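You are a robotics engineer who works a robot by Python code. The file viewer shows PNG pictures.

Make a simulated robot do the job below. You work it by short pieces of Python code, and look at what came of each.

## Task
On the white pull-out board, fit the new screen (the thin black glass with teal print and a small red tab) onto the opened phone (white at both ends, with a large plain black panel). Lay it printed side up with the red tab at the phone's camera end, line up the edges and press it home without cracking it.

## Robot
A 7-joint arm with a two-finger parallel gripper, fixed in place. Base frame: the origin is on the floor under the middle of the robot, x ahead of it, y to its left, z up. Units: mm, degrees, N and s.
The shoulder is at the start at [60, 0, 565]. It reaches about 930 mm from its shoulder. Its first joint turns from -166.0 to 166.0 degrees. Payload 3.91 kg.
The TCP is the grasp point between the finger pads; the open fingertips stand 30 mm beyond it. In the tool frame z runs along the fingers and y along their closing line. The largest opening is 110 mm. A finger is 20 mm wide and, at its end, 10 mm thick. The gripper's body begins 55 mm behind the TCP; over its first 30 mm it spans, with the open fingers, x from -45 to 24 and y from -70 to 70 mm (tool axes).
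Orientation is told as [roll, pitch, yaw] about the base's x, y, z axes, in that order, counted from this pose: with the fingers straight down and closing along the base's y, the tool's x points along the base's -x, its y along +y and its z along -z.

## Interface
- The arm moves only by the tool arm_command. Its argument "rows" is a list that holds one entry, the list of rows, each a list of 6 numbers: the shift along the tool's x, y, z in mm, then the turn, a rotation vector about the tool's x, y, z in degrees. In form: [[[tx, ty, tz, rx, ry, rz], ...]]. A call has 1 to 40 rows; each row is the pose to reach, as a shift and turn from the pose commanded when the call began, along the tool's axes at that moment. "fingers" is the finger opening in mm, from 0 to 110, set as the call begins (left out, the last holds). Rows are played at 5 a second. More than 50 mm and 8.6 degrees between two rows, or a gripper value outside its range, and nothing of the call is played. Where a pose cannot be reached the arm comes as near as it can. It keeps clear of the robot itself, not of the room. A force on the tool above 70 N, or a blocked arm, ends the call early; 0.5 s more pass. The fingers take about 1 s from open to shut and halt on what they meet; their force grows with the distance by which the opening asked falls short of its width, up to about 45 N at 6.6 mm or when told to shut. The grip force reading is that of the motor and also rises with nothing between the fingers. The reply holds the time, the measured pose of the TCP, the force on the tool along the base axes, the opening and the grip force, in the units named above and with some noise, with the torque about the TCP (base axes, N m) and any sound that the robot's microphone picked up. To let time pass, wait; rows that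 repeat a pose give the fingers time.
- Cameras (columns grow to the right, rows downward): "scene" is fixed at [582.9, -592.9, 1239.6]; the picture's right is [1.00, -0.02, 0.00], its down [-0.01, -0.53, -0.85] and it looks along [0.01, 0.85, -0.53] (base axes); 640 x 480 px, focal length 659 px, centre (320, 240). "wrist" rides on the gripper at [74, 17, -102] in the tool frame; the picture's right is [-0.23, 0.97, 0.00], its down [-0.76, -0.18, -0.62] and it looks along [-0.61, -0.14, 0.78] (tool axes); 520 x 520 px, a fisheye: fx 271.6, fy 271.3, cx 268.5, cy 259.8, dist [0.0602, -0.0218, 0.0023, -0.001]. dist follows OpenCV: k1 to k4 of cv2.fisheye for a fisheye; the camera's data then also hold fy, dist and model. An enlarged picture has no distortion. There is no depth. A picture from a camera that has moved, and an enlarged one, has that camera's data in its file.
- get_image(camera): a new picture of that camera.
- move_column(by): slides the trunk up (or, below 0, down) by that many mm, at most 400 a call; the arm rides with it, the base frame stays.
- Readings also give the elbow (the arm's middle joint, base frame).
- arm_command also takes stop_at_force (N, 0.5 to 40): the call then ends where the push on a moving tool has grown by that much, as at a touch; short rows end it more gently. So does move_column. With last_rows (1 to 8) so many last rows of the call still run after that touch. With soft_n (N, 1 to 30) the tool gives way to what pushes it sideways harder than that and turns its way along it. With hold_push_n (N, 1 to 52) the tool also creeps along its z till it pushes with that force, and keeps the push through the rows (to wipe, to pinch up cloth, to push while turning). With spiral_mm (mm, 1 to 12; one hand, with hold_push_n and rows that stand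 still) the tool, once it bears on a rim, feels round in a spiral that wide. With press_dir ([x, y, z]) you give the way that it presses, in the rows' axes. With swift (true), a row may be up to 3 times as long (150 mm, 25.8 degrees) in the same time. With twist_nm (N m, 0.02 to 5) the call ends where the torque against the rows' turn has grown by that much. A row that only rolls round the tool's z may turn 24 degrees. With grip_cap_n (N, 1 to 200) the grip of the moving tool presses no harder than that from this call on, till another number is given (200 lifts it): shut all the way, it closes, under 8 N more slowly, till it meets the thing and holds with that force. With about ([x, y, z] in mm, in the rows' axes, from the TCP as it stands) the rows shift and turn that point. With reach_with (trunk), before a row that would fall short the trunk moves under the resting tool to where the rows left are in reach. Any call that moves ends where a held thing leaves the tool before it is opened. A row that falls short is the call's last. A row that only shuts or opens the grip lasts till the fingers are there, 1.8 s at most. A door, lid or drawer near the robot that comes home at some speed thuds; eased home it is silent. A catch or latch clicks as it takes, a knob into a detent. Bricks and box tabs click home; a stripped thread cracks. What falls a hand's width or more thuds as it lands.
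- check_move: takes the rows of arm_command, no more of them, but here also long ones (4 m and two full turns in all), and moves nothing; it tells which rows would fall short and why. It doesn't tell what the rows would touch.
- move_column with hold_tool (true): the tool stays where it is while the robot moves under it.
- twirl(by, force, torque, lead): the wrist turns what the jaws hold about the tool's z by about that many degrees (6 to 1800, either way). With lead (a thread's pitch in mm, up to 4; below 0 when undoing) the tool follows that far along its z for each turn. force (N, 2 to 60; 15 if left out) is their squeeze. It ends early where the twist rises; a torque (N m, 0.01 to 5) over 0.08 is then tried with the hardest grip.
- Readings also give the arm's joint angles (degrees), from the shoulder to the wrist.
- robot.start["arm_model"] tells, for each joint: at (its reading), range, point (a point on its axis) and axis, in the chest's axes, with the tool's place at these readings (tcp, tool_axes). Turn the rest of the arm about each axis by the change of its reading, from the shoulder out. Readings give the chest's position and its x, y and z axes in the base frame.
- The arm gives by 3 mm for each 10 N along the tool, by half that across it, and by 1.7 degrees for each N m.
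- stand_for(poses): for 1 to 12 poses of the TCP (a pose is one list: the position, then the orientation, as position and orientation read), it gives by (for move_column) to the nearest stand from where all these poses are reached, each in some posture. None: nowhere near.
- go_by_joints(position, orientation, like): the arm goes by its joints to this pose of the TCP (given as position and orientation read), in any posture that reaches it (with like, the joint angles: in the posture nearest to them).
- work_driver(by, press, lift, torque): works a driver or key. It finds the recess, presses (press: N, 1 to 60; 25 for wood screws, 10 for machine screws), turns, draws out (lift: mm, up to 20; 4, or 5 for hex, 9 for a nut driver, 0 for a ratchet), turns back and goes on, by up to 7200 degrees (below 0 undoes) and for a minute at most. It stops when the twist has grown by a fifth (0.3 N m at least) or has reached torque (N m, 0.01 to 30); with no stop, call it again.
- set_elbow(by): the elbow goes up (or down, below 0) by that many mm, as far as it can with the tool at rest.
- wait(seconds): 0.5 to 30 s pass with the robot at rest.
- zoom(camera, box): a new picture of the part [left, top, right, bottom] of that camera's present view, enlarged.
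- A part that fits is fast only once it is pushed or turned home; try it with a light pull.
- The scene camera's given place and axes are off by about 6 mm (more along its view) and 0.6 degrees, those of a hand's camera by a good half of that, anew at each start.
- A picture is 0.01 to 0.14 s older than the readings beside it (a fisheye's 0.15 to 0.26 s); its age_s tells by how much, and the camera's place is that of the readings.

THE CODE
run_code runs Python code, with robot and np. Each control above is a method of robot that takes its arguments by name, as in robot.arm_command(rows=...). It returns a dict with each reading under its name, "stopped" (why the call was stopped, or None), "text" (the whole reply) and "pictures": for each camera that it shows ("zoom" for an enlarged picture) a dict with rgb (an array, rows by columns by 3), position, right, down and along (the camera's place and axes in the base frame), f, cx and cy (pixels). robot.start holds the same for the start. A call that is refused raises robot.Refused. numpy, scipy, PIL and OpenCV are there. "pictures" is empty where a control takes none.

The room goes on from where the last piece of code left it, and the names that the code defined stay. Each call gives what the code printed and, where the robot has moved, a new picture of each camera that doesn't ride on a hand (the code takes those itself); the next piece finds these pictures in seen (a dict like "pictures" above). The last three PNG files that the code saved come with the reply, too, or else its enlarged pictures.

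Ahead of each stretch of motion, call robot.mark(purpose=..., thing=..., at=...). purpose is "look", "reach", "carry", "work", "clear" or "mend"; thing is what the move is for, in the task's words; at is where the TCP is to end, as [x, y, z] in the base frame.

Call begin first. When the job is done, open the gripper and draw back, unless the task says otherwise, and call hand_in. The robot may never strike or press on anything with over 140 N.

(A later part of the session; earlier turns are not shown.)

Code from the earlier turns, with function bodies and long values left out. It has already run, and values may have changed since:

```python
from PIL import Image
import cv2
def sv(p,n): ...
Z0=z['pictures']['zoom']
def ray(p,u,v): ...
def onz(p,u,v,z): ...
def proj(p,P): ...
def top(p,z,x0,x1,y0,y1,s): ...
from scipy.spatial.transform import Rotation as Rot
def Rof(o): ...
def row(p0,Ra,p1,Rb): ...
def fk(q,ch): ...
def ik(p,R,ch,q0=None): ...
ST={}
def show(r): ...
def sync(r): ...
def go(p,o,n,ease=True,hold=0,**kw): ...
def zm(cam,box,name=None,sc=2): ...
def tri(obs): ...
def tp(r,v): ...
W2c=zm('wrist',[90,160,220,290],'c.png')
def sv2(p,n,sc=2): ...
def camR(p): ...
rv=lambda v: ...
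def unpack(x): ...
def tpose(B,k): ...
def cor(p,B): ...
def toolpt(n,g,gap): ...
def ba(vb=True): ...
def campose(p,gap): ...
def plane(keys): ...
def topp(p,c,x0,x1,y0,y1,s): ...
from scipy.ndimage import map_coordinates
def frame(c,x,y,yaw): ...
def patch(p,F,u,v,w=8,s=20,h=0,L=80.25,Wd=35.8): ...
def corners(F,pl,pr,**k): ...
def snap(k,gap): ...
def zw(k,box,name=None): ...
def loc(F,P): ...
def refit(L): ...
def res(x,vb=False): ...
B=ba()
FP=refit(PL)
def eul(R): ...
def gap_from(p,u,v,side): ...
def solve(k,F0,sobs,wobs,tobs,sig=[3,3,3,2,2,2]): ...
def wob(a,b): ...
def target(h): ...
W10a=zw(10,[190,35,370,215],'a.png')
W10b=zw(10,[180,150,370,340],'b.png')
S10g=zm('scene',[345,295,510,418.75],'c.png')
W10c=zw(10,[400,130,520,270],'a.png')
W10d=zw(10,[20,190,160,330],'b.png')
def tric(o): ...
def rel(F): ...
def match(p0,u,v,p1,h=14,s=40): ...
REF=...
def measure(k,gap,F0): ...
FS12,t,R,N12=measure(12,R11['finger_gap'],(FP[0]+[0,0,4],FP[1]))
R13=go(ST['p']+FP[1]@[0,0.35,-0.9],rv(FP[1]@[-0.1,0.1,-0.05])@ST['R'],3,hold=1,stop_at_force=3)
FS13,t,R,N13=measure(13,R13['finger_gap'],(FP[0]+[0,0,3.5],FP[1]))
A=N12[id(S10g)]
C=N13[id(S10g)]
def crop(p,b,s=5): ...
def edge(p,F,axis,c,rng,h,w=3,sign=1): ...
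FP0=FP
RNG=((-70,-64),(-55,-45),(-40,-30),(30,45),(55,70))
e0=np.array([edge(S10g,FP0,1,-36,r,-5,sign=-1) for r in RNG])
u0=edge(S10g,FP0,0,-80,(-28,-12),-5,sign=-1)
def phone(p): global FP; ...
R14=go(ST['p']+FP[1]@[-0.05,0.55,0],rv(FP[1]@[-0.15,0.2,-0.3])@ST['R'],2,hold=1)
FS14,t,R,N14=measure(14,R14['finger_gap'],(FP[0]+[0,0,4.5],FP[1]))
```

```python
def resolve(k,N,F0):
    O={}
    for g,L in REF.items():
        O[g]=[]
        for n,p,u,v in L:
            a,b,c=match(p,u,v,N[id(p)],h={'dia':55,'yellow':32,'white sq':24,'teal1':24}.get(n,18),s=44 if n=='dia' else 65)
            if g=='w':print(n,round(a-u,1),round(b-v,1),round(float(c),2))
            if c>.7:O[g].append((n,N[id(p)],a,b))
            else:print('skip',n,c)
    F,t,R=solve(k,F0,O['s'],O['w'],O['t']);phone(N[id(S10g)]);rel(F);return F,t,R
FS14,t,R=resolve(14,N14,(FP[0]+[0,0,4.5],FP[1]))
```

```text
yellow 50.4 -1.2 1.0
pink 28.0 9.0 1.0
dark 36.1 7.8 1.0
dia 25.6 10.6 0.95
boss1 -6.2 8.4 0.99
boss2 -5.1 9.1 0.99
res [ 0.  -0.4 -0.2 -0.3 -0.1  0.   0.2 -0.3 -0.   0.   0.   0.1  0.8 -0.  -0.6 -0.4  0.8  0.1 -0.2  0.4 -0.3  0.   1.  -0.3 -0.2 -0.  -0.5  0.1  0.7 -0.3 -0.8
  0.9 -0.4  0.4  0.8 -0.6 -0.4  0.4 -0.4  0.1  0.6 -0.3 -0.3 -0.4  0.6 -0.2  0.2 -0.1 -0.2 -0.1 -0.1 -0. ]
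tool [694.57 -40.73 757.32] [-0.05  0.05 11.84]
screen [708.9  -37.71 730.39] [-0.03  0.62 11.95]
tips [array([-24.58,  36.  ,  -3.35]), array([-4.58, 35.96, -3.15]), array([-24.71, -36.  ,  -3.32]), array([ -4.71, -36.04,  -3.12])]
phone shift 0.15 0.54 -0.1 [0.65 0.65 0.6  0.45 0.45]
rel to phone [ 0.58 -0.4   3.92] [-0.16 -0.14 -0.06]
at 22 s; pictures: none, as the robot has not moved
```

```python
def path(P,**kw):
    rows=[[float(x) for x in row(ST['p'],ST['R'],p,R_)] for p,R_ in P]
    r=robot.arm_command(rows=[rows],**kw);show(r)
    if r['stopped']: sync(r)
    else: ST['p'],ST['R']=np.array(P[-1][0],float),P[-1][1]
    return r
p0,Rc=ST['p'].copy(),ST['R'].copy()
R15=path([(p0+FP[1]@d,Rc) for d in ([-0.5,0.3,0.1],[-0.5,0.3,0],[-0.5,0.3,-0.4],[-0.5,0.3,-0.8],[-0.5,0.3,-1.0],[-0.5,0.3,-1.0])],stop_at_force=4)
FS15,t,R,N15=measure(15,R15['finger_gap'],(FP[0]+[0,0,3],FP[1]));print();FS15,t,R=resolve(15,N15,(FP[0]+[0,0,3],FP[1]))
```

```text
t 23.5 p [695.1, -41.5, 757.2] o [0.1, -0.1, 11.9] F [0.6, -0.1, 0.4] M [0.02, 0.01, 0.0] gap 71.3 grip 12.9 stop None
    joint angles: [3.7, 47.0, -0.5, 32.2, 0.5, 100.6, -15.8]
    joints allow a turn about the tool's z of: [190.0, -160.0]
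    trunk travel left (down, up): [-190.0, 0.0]
{'position': array([693.78, -40.6 , 757.45]), 'orientation': array([ 0.  , -0.04, 11.87]), 'finger_gap': 71.3}
res [  0.5  -0.6   1.6  -2.3  -1.1  -1.5  -1.9   1.2  -0.4  -0.7   1.5  -0.6   2.9  -0.1   1.3  -0.7   2.2   0.3   0.2   0.1   0.1  -0.4   1.6   0.2 -19.2  -0.8
   7.6   2.   12.9   2.5   4.5   2.4  -2.4  -4.1  -0.8  -5.5  -3.9   2.9  -4.1   1.5   0.9  -0.5  -1.1  -2.9  -6.8   1.1   0.2  -0.2   0.3   0.1   0.    0.1]
tool [694.48 -40.99 756.55] [-0.42 -0.64 11.99]
screen [708.8  -38.02 730.38] [ 0.36  0.79 12.2 ]
tips [array([-24.1 ,  35.91,  -4.75]), array([-4.11, 35.83, -4.25]), array([-24.38, -36.09,  -3.77]), array([ -4.39, -36.16,  -3.28])]
rel to phone [ 0.43 -0.68  3.9 ] [0.23 0.02 0.19]

yellow 50.0 2.2 1.0
pink 27.6 10.8 0.99
dark 35.5 10.1 1.0
dia 25.4 12.2 0.95
boss1 -4.2 10.2 0.99
boss2 -3.1 10.8 0.98
res [ 0.  -0.3 -0.2 -0.3 -0.2  0.1  0.2 -0.1  0.  -0.1  0.1 -0.   0.9 -0.1 -0.5 -0.4 -0.1  0.1 -0.2  0.3  0.   0.1  0.9 -0.3 -0.3  0.1 -0.2  0.2  0.8 -0.3 -0.9
  0.7 -0.4  0.6  0.6 -0.5 -0.1  0.3 -0.3  0.1  0.6 -0.4 -0.2 -0.5  0.3 -0.   0.1 -0.2  0.3 -0.  -0.1 -0. ]
tool [694.25 -40.94 757.28] [-0.04  0.   11.87]
screen [708.6  -37.89 730.37] [ 0.02  0.62 11.98]
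tips [array([-24.57,  36.  ,  -3.39]), array([-4.57, 35.96, -3.18]), array([-24.71, -36.  ,  -3.32]), array([ -4.71, -36.04,  -3.1 ])]
phone shift 0.1 0.65 -0.14 [0.8  0.8  0.75 0.55 0.5 ]
rel to phone [ 0.31 -0.63  3.89] [-0.1  -0.15  0.01]
at 24 s; pictures: scene, a.png, c.png
```

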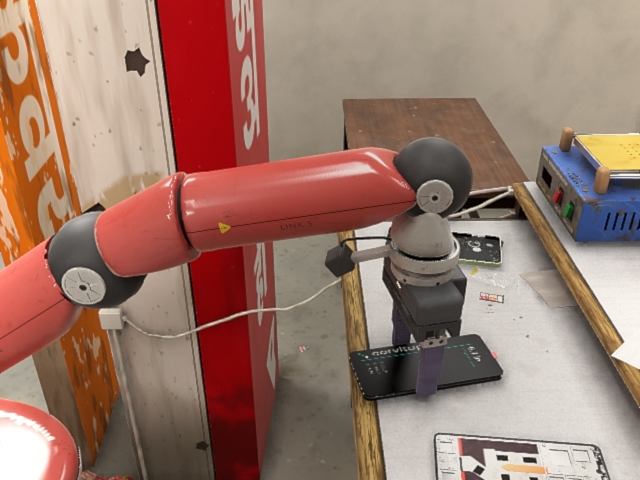

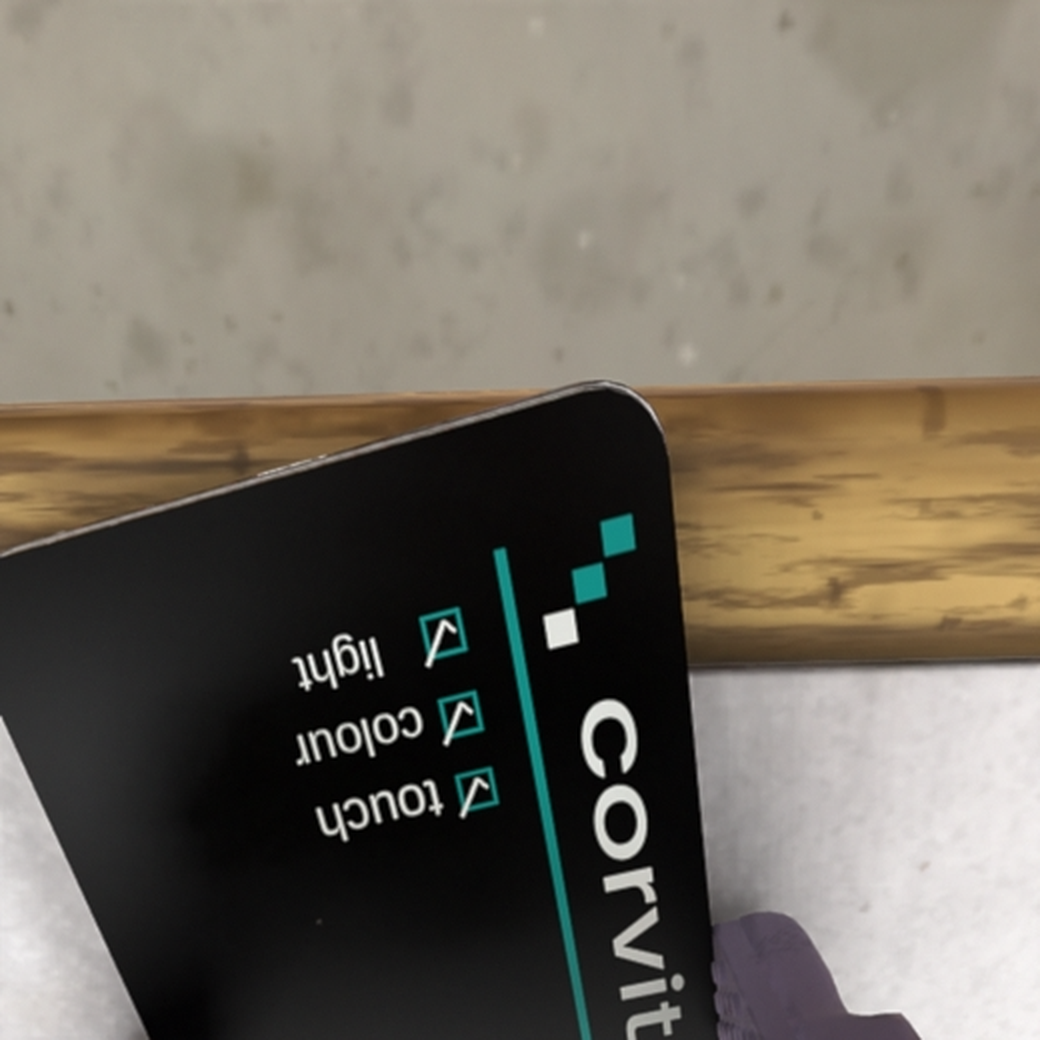

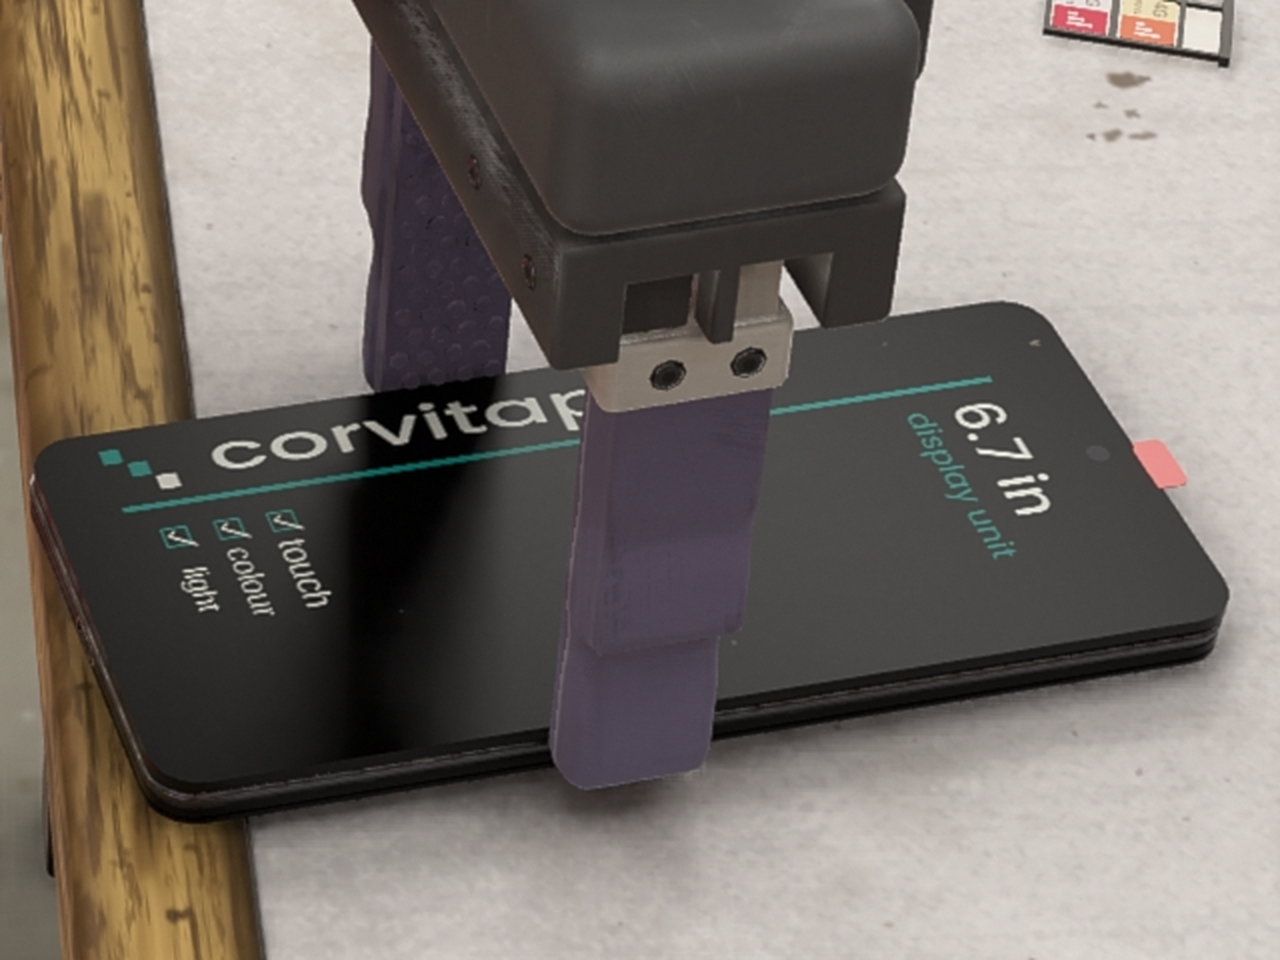

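```python
def strip(p,F,u0,u1,v0,v1,s=20,h=0):
    V,U=np.meshgrid(v0+(np.arange((v1-v0)*s)+.5)/s,u0+(np.arange((u1-u0)*s)+.5)/s)
    P=F[0]+np.stack([U,V,np.zeros_like(U)+h],-1)@F[1].T
    uv=(proj(cor(p,B),P)-0.5).astype(np.float32)
    im=cv2.remap(p['rgb'],uv[...,0],uv[...,1],cv2.INTER_CUBIC)
    im[(np.abs((V+2.5)%5-2.5)<.51/s)&((U*s//4)%2==0)]=[0,255,0];return im
Image.fromarray(np.vstack([strip(p,FP0,-83,-73,-12,40,s=24,h=-2) for p in (W2c,W10a,N13[id(W10a)],N15[id(W10a)])])).save('a.png')
E1=zw(15,[265,75,325,135],'b.png');E2=zw(15,[160,90,250,180],'c.png')
```

```text
at 24 s; pictures: a.png, b.png, c.png
```

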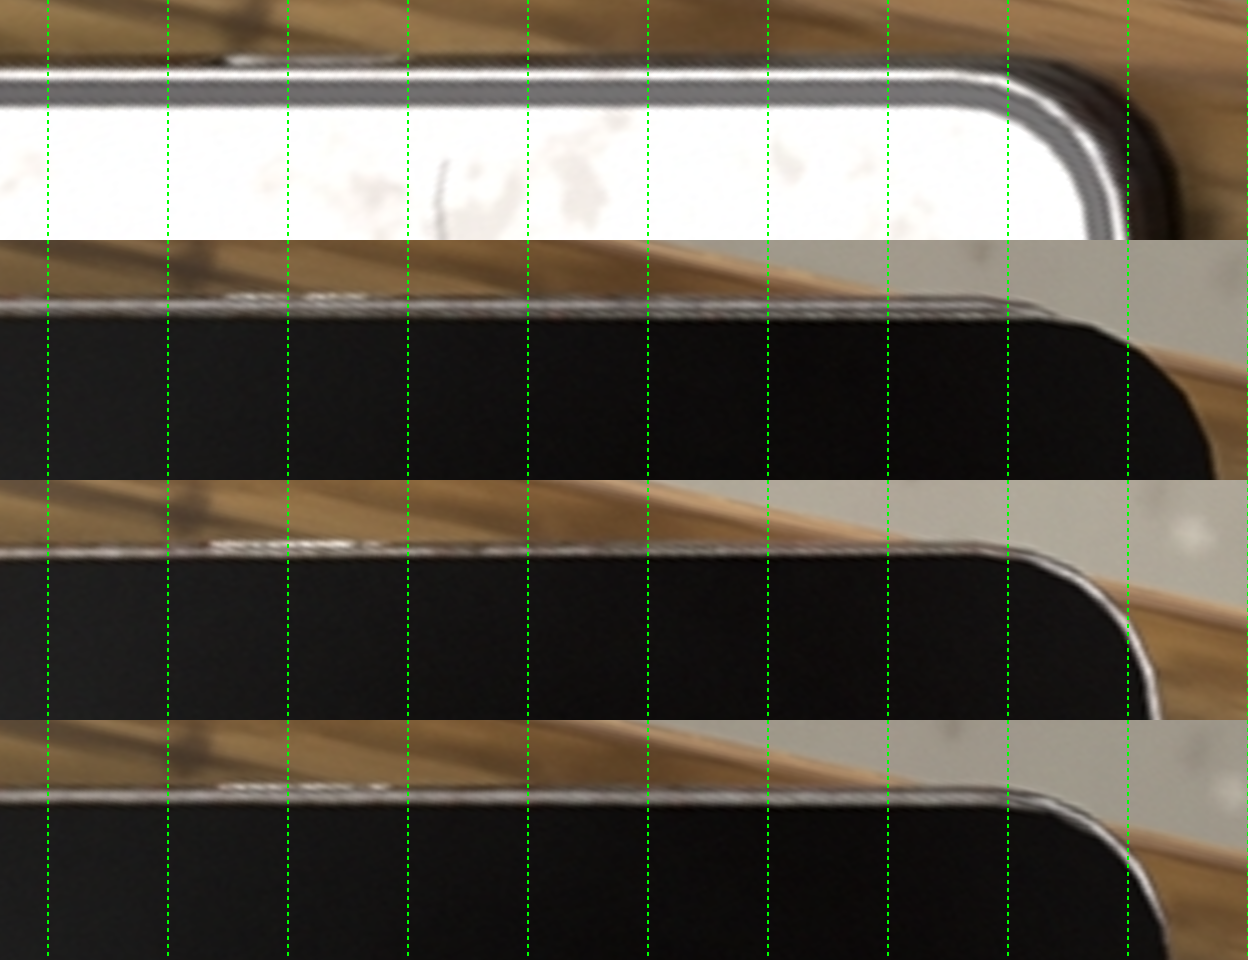

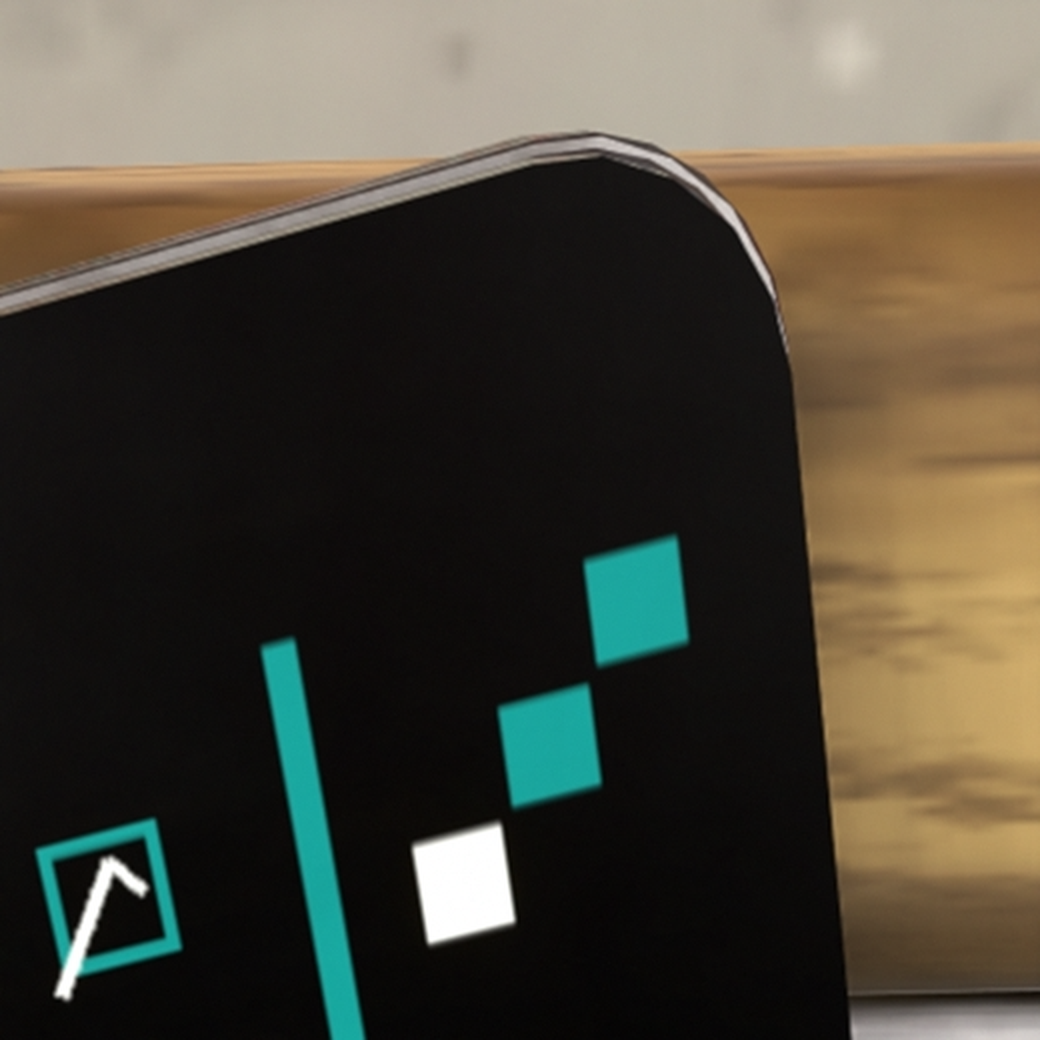

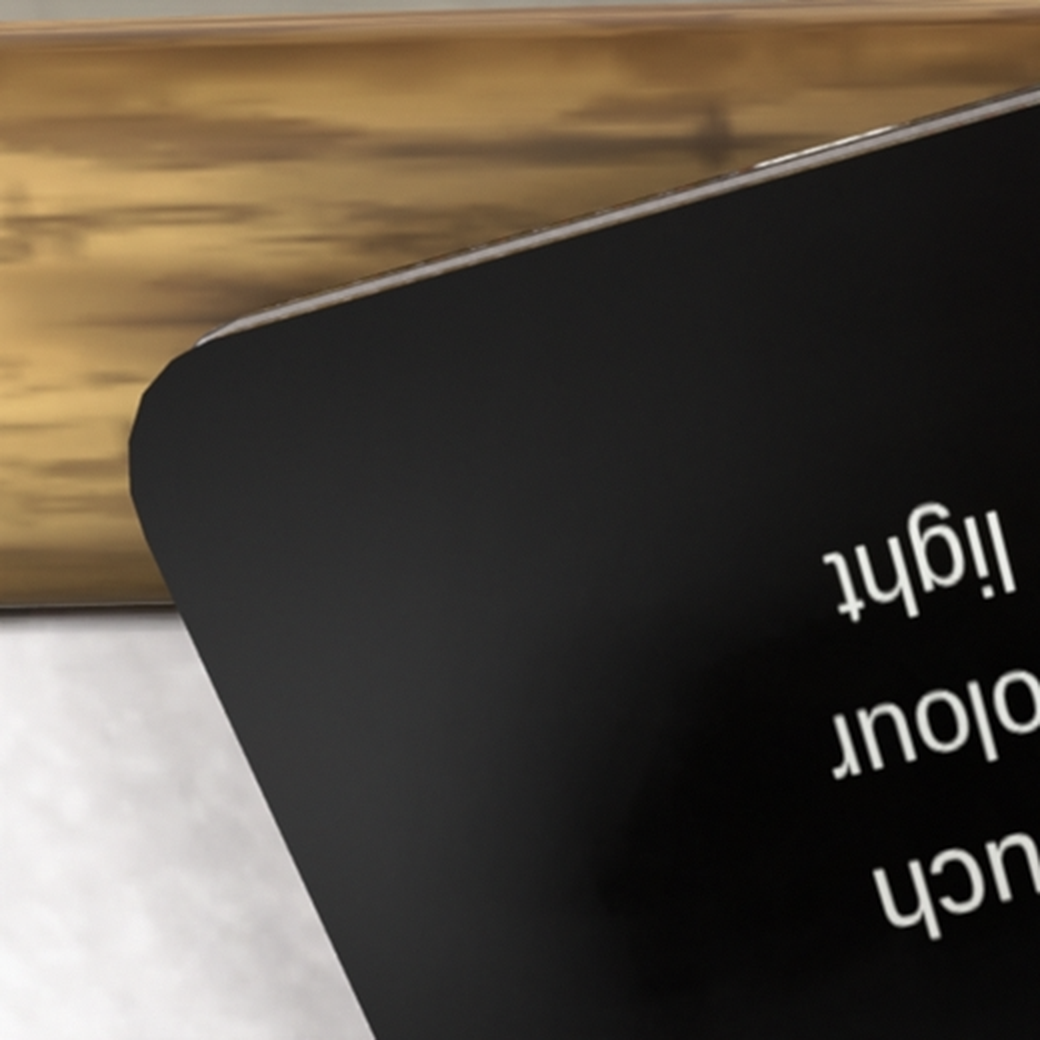

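```python
print(proj(cor(robot.get_image(camera='wrist')['pictures']['wrist']|{'k':15},B),[FP0[0]+FP0[1]@[-80,v,0] for v in (-31,31)]))
E1=zw(15,[280,70,320,110]);E2=zw(15,[160,98,200,138])
def strip2(p,F,sg,h,s=70):
    V,U=np.meshgrid(21+(np.arange(17*s)+.5)/s,-82+(np.arange(5*s)+.5)/s)
    P=F[0]+np.stack([U,sg*V,np.zeros_like(U)+h],-1)@F[1].T
    uv=(proj(cor(p,B),P)-0.5).astype(np.float32)
    im=cv2.remap(p['rgb'],uv[...,0],uv[...,1],cv2.INTER_CUBIC)
    im[(np.abs((V+.5)%1-.5)<.51/s)&((U*s//3)%4==0)]=[0,255,0];return im
Image.fromarray(np.vstack([strip2(E1,FS15,1,-4.8),strip2(E2,FS15,-1,-4.8),strip2(E1,FS15,1,0),strip2(E2,FS15,-1,0)])).save('a.png')
```

```text
[[169.58 116.12]
 [300.11  80.69]]
at 24 s; pictures: a.png
```

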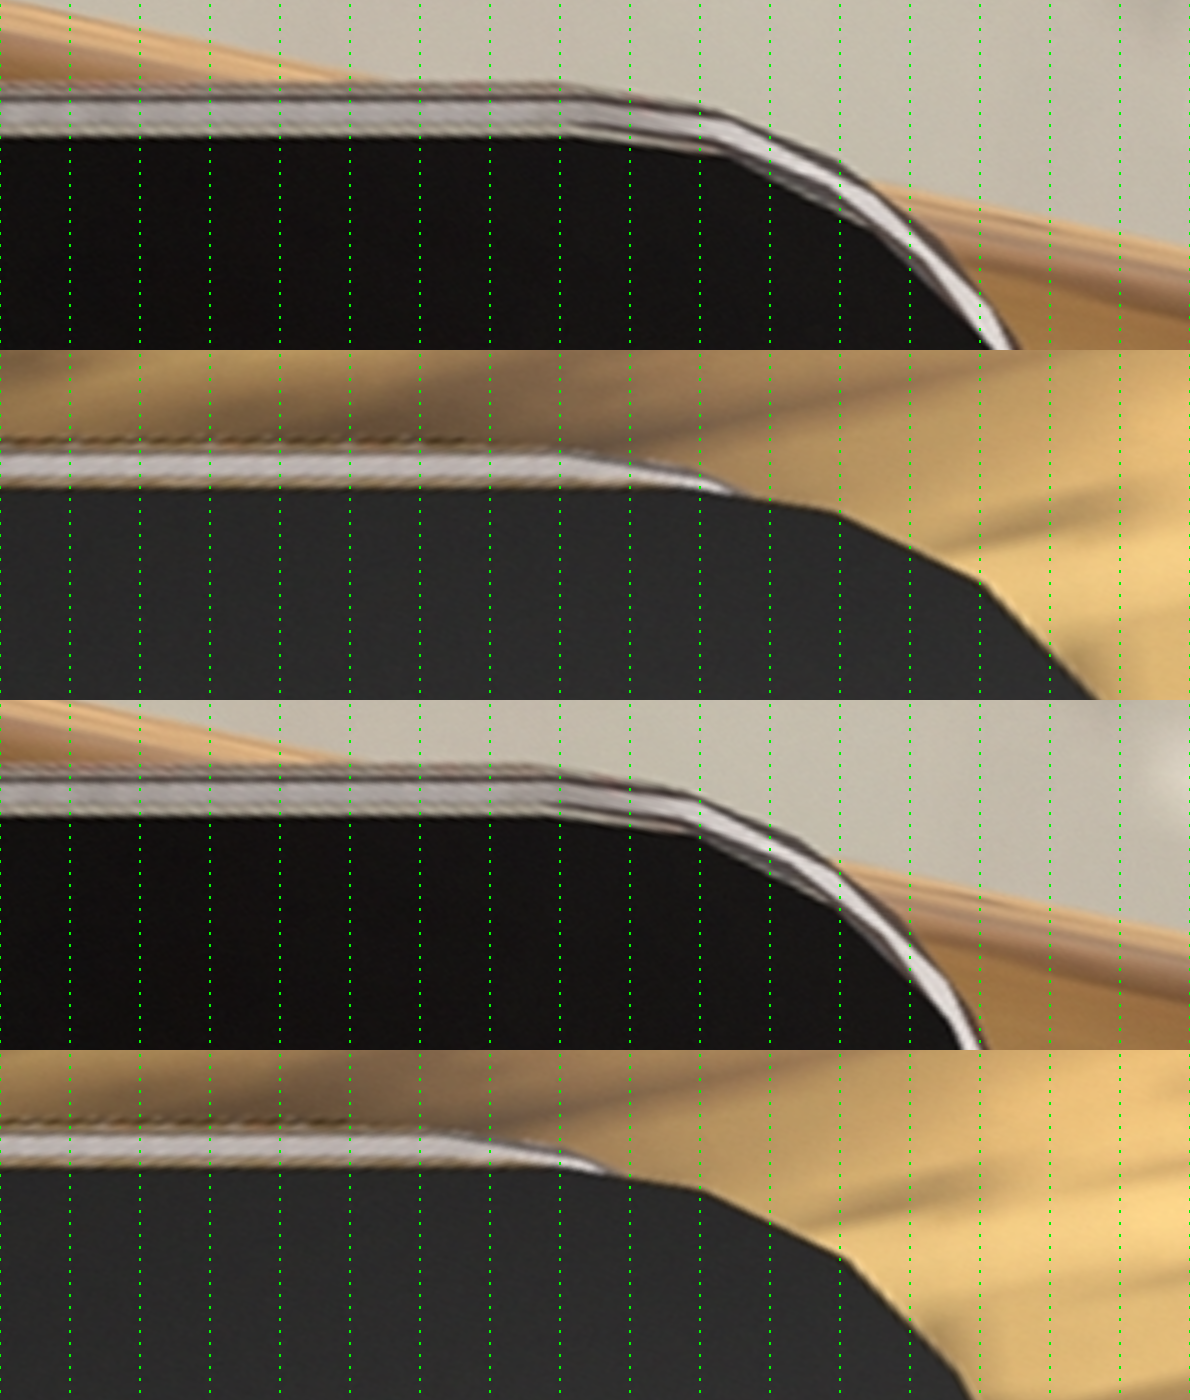

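```python
robot.mark(purpose='clear',thing='new screen',at=[694.2,-41,770])
R16=robot.arm_command(rows=[[[0]*6]*2],fingers=79);show(R16)
snap(16,R16['finger_gap'])
N16={id(W10a):zw(16,[190,35,370,215],'a.png'),id(W10b):zw(16,[180,150,370,340],'b.png'),id(W10c):zw(16,[400,130,520,270]),id(W10d):zw(16,[20,190,160,330]),id(S10g):zm('scene',[345,295,510,418.75],'c.png')}
FS16,t,R=resolve(16,N16,(FP[0]+[0,0,2],FP[1]))
```

```text
t 24.3 p [695.0, -39.7, 756.9] o [0.1, 0.0, 11.9] F [0.1, 1.2, 0.1] M [-0.01, 0.02, 0.02] gap 79.2 grip 0.1 stop None
    mean force: [-0.01, -0.03, 0.19]
    joint angles: [3.6, 46.8, -0.5, 32.6, 0.5, 100.4, -15.7]
    joints allow a turn about the tool's z of: [190.0, -160.0]
    trunk travel left (down, up): [-190.0, 0.0]
{'position': array([693.82, -40.57, 756.63]), 'orientation': array([-0.  ,  0.05, 11.77]), 'finger_gap': 79.2}
yellow 53.3 1.7 1.0
pink 29.3 13.5 0.99
dark 38.3 12.0 1.0
dia 27.3 15.4 0.95
boss1 -13.2 13.3 0.99
boss2 -11.6 14.1 0.96
res [ 0.   0.4 -0.1  0.7  0.3  0.7  0.2 -0.  -0.3 -0.2 -0.6 -0.5 -0.2  0.2 -1.4 -0.2 -0.3  0.1 -0.5  0.2 -0.3 -0.1  0.3 -0.7  1.2 -0.4 -1.3 -0.1  0.9 -0.6 -1.6
  0.2 -0.3  1.9  1.1  0.5  1.4 -0.   1.2 -0.3  0.6  0.6 -0.4 -0.8 -1.6 -0.1 -0.1  0.5  0.  -0.1 -0.1 -0.4]
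tool [694.26 -40.11 756.32] [-0.12 -0.09 11.76]
screen [707.7  -35.77 728.62] [-0.09  0.66 11.22]
tips [array([-24.29,  34.2 ,  -2.61]), array([-4.29, 34.39, -2.35]), array([-23.61, -37.79,  -2.57]), array([ -3.61, -37.6 ,  -2.31])]
phone shift -2.75 1.57 1.42 [-2.2   1.85  1.65  2.85  2.4 ]
rel to phone [2.75 0.65 2.13] [-0.21 -0.1  -2.31]
at 24 s; pictures: scene, a.png, b.png, c.png
```

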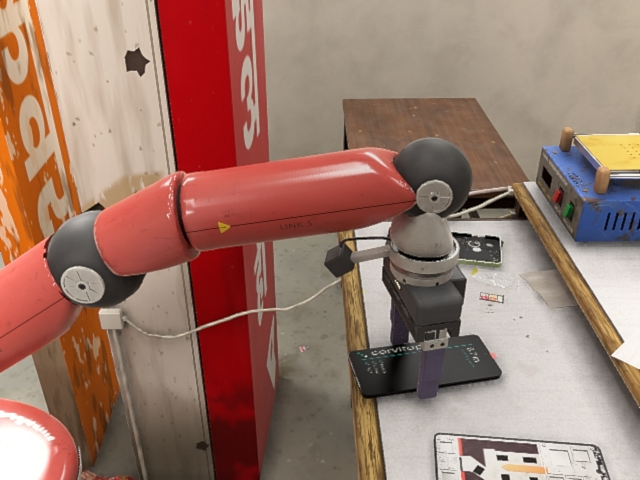

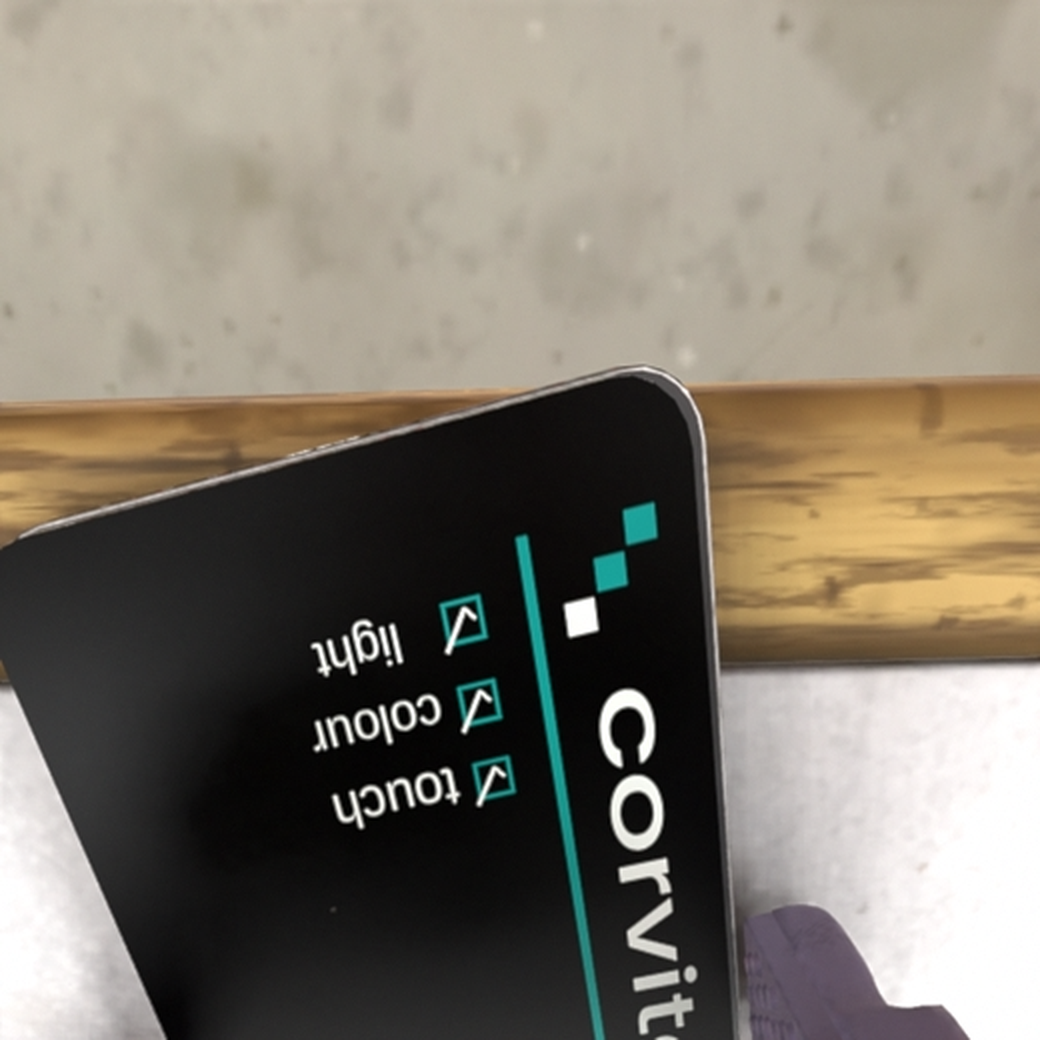

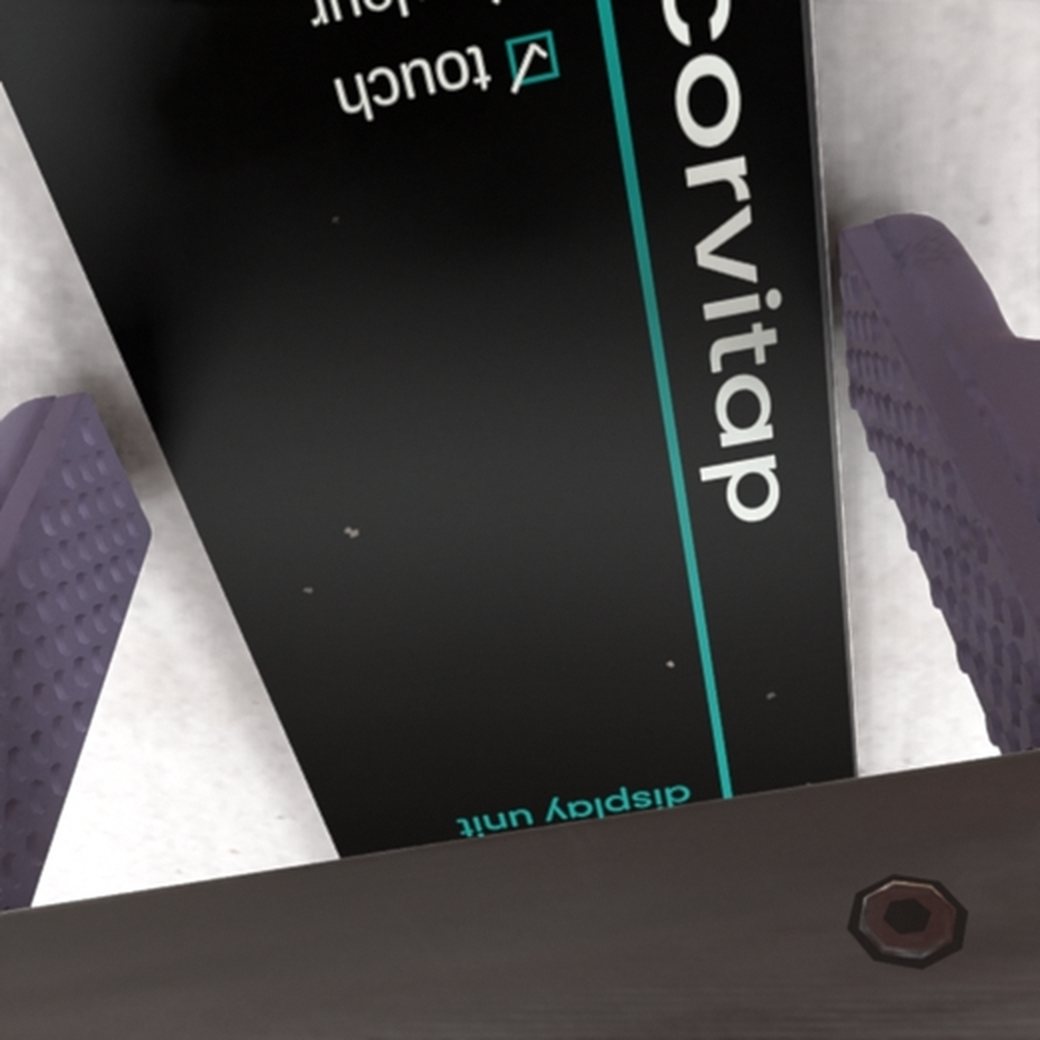

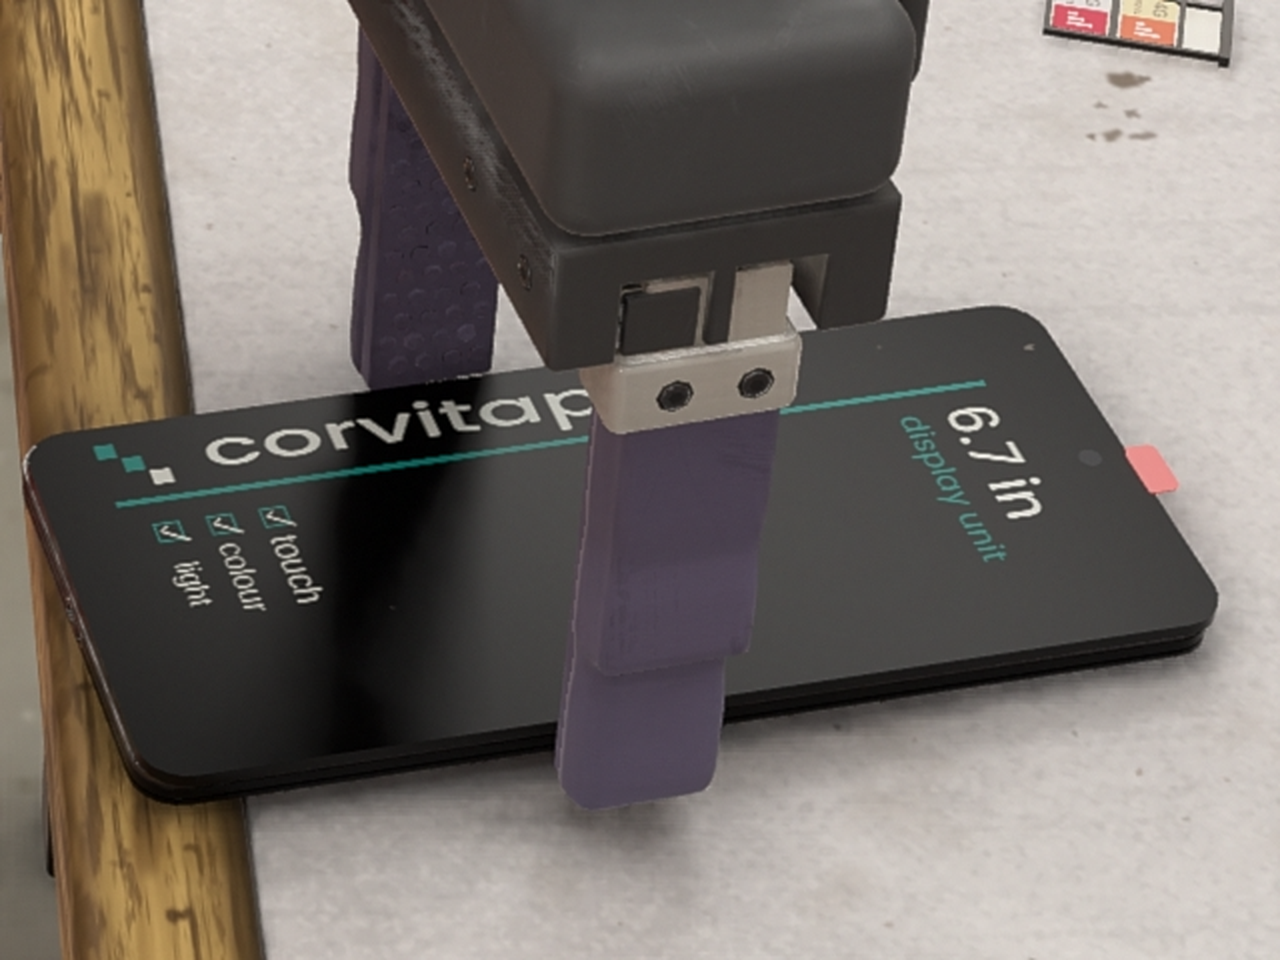

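```python
def phone(p,Fg):
    global FP
    for it in range(2):
        e=np.array([edge(p,Fg,1,-36,r,-5,w=1.6,sign=-1) for r in RNG])-e0;a,b=np.polyfit(np.mean(RNG,1),e,1);du=edge(p,Fg,0,u0,(-28,-12),-5,w=1.2,sign=-1)-u0
        Fg=(Fg[0]+Fg[1]@[du,b,0],Fg[1]@rv([0,0,np.degrees(a)]))
    FP=Fg;print('phone',loc(FP0,FP[0]),Rot.from_matrix(FP0[1].T@FP[1]).as_euler('xyz',degrees=True),e)
phone(N16[id(S10g)],(FP0[0]+FP0[1]@[0,3.6,0],FP0[1]@rv([0,0,-1])));rel(FS16)
E1=zw(16,[285,67,325,107]);E2=zw(16,[165,95,205,135])
def strip3(p,F,u0,u1,v0,v1,h,su=8,sv=50):
    U,V=np.meshgrid(u0+(np.arange((u1-u0)*su)+.5)/su,v1-(np.arange((v1-v0)*sv)+.5)/sv)
    P=F[0]+np.stack([U,V,np.zeros_like(U)+h],-1)@F[1].T
    uv=(proj(cor(p,B),P)-0.5).astype(np.float32)
    im=cv2.remap(p['rgb'],uv[...,0],uv[...,1],cv2.INTER_CUBIC);im=(255*(im/255.)**.6).astype(np.uint8)
    im[(np.abs((V+.5)%1-.5)<.51/sv)&((U*su//3)%4==0)]=[0,255,0];return im
Image.fromarray(np.vstack([strip3(N16[id(p)],FS16,-85,65,33,40,-2) for p in (W10a,W10b)])).save('b.png')
Image.fromarray(np.vstack([strip2(E1,FS16,1,-2.9),strip2(E2,FS16,-1,-2.9),strip2(E1,FS16,1,0),strip2(E2,FS16,-1,0)])).save('a.png')
```

```text
phone [-0.5   3.44  0.  ] [ 0.    0.   -0.94] [0. 0. 0. 0. 0.]
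rel to phone [ 0.51 -1.14  2.13] [-0.21 -0.1   0.05]
at 24 s; pictures: b.png, a.png
```

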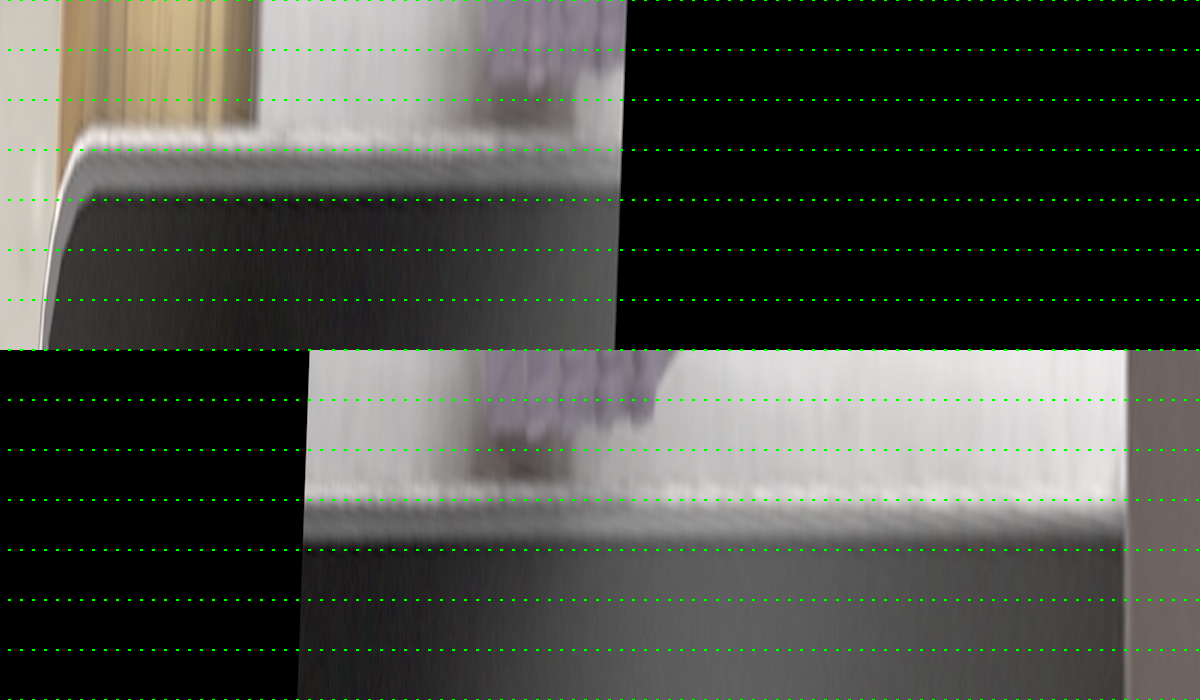

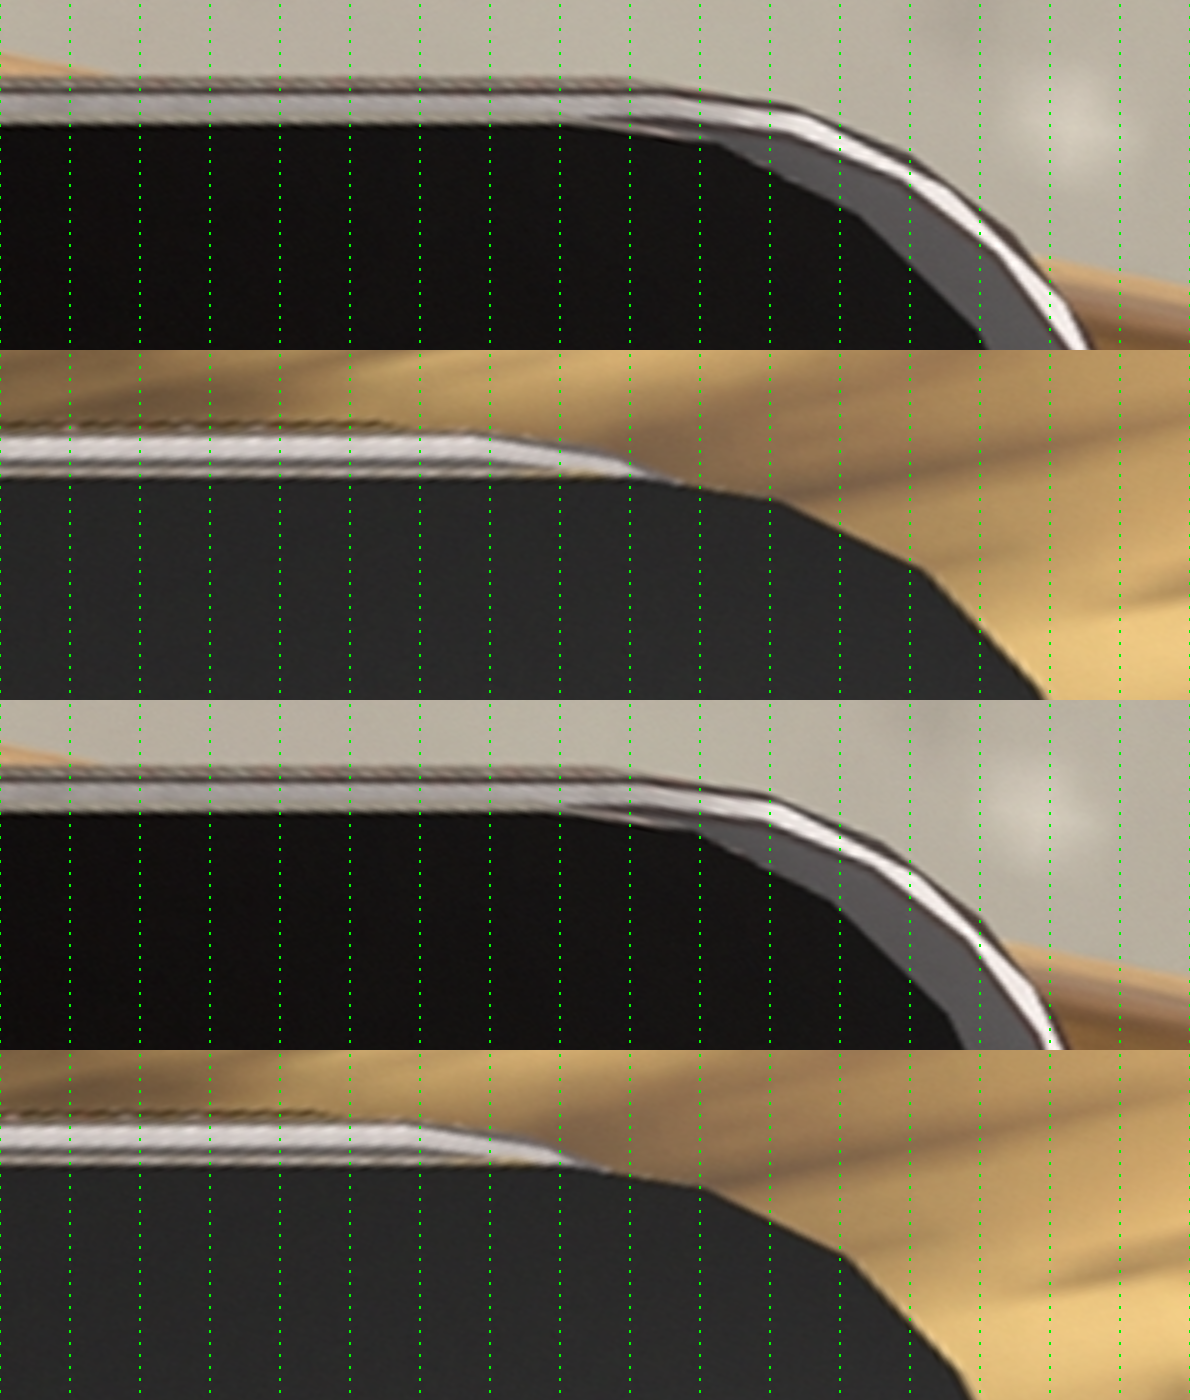

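```python
ST['p'],ST['R']=t,R
pc=FP[0]+FP[1]@[-10,-0.1,0];pc[2]=753.4;Rc=Rof([0,0.1,11.2]);print(pc)
robot.mark(purpose='work',thing='new screen (line up the edges)',at=[float(x) for x in pc])
pm=t+(pc-t)*[.35,.6,0]
R17=path([(pm,Rc),(t+(pc-t)*[.8,.9,.3],Rc),(t+(pc-t)*[1,1,.8],Rc),(pc,Rc),(pc,Rc)],stop_at_force=4)
def pics(k,gap):
    snap(k,gap)
    return {id(W10a):zw(k,[190,35,370,215],'a.png'),id(W10b):zw(k,[180,150,370,340],'b.png'),id(W10c):zw(k,[400,130,520,270]),id(W10d):zw(k,[20,190,160,330]),id(S10g):zm('scene',[345,295,510,418.75],'c.png')}
N17=pics(17,R17['finger_gap'])
def resolve(k,N,F0):
    O={}
    for g,L in REF.items():
        O[g]=[]
        for n,p,u,v in L:
            a,b,c=match(p,u,v,N[id(p)],h={'dia':55,'yellow':32,'white sq':24,'teal1':24}.get(n,18),s=44 if n=='dia' else 65)
            if g=='t':continue
            if c>.8:O[g].append((n,N[id(p)],a,b))
            else:print('skip',n,c)
    F,t,R=solve(k,F0,O['s'],O['w'],O['t']);phone(N[id(S10g)],FP);rel(F);return F,t,R
FS17,t,R=resolve(17,N17,FS16);print('tool in phone',loc(FP,t+R@[0,0,30]))
```

```text
[697.16 -36.78 753.4 ]
t 25.5 p [695.6, -38.4, 753.5] o [0.1, 0.7, 11.3] F [0.5, 1.0, -1.0] M [-0.02, 0.02, -0.04] gap 79.2 grip 0.1 stop None
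    joint angles: [3.3, 48.9, -0.6, 28.9, 0.5, 102.5, -14.9]
    joints allow a turn about the tool's z of: [190.0, -160.0]
    trunk travel left (down, up): [-190.0, 0.0]
{'position': array([697.1 , -38.44, 754.92]), 'orientation': array([ 0.04,  0.68, 11.38]), 'finger_gap': 79.2}
res [-11.9  18.3  26.6 -49.5 -10.8  22.9   0.4   5.4   2.   -3.8  -4.6  -0.4   4.    1.7   3.2   0.8   3.8   2.1   2.3  -0.    2.7  -1.1   2.1   0.8  -4.6  -1.2
  -5.6   3.4   0.8   2.   -0.9   5.2   2.5   5.4   3.9   2.3  -0.8   4.5   0.1  -8.5  -1.9  -5.9   0.2   0.5  -0.5   0.4  -0.1  -0.1]
tool [696.46 -34.88 755.02] [-0.84  0.65 10.78]
screen [708.27 -34.42 727.01] [ 0.76  0.38 11.07]
tips [array([-21.83,  37.38,  -3.04]), array([-1.83, 37.28, -3.14]), array([-22.19, -34.59,  -1.04]), array([ -2.19, -34.69,  -1.13])]
phone [-0.5   3.44  0.  ] [ 0.    0.   -0.94] [0. 0. 0. 0. 0.]
rel to phone [1.35 0.07 0.53] [ 0.64 -0.39 -0.1 ]
tool in phone [-10.64   1.45  -1.62]
at 26 s; pictures: scene, a.png, b.png, c.png
```

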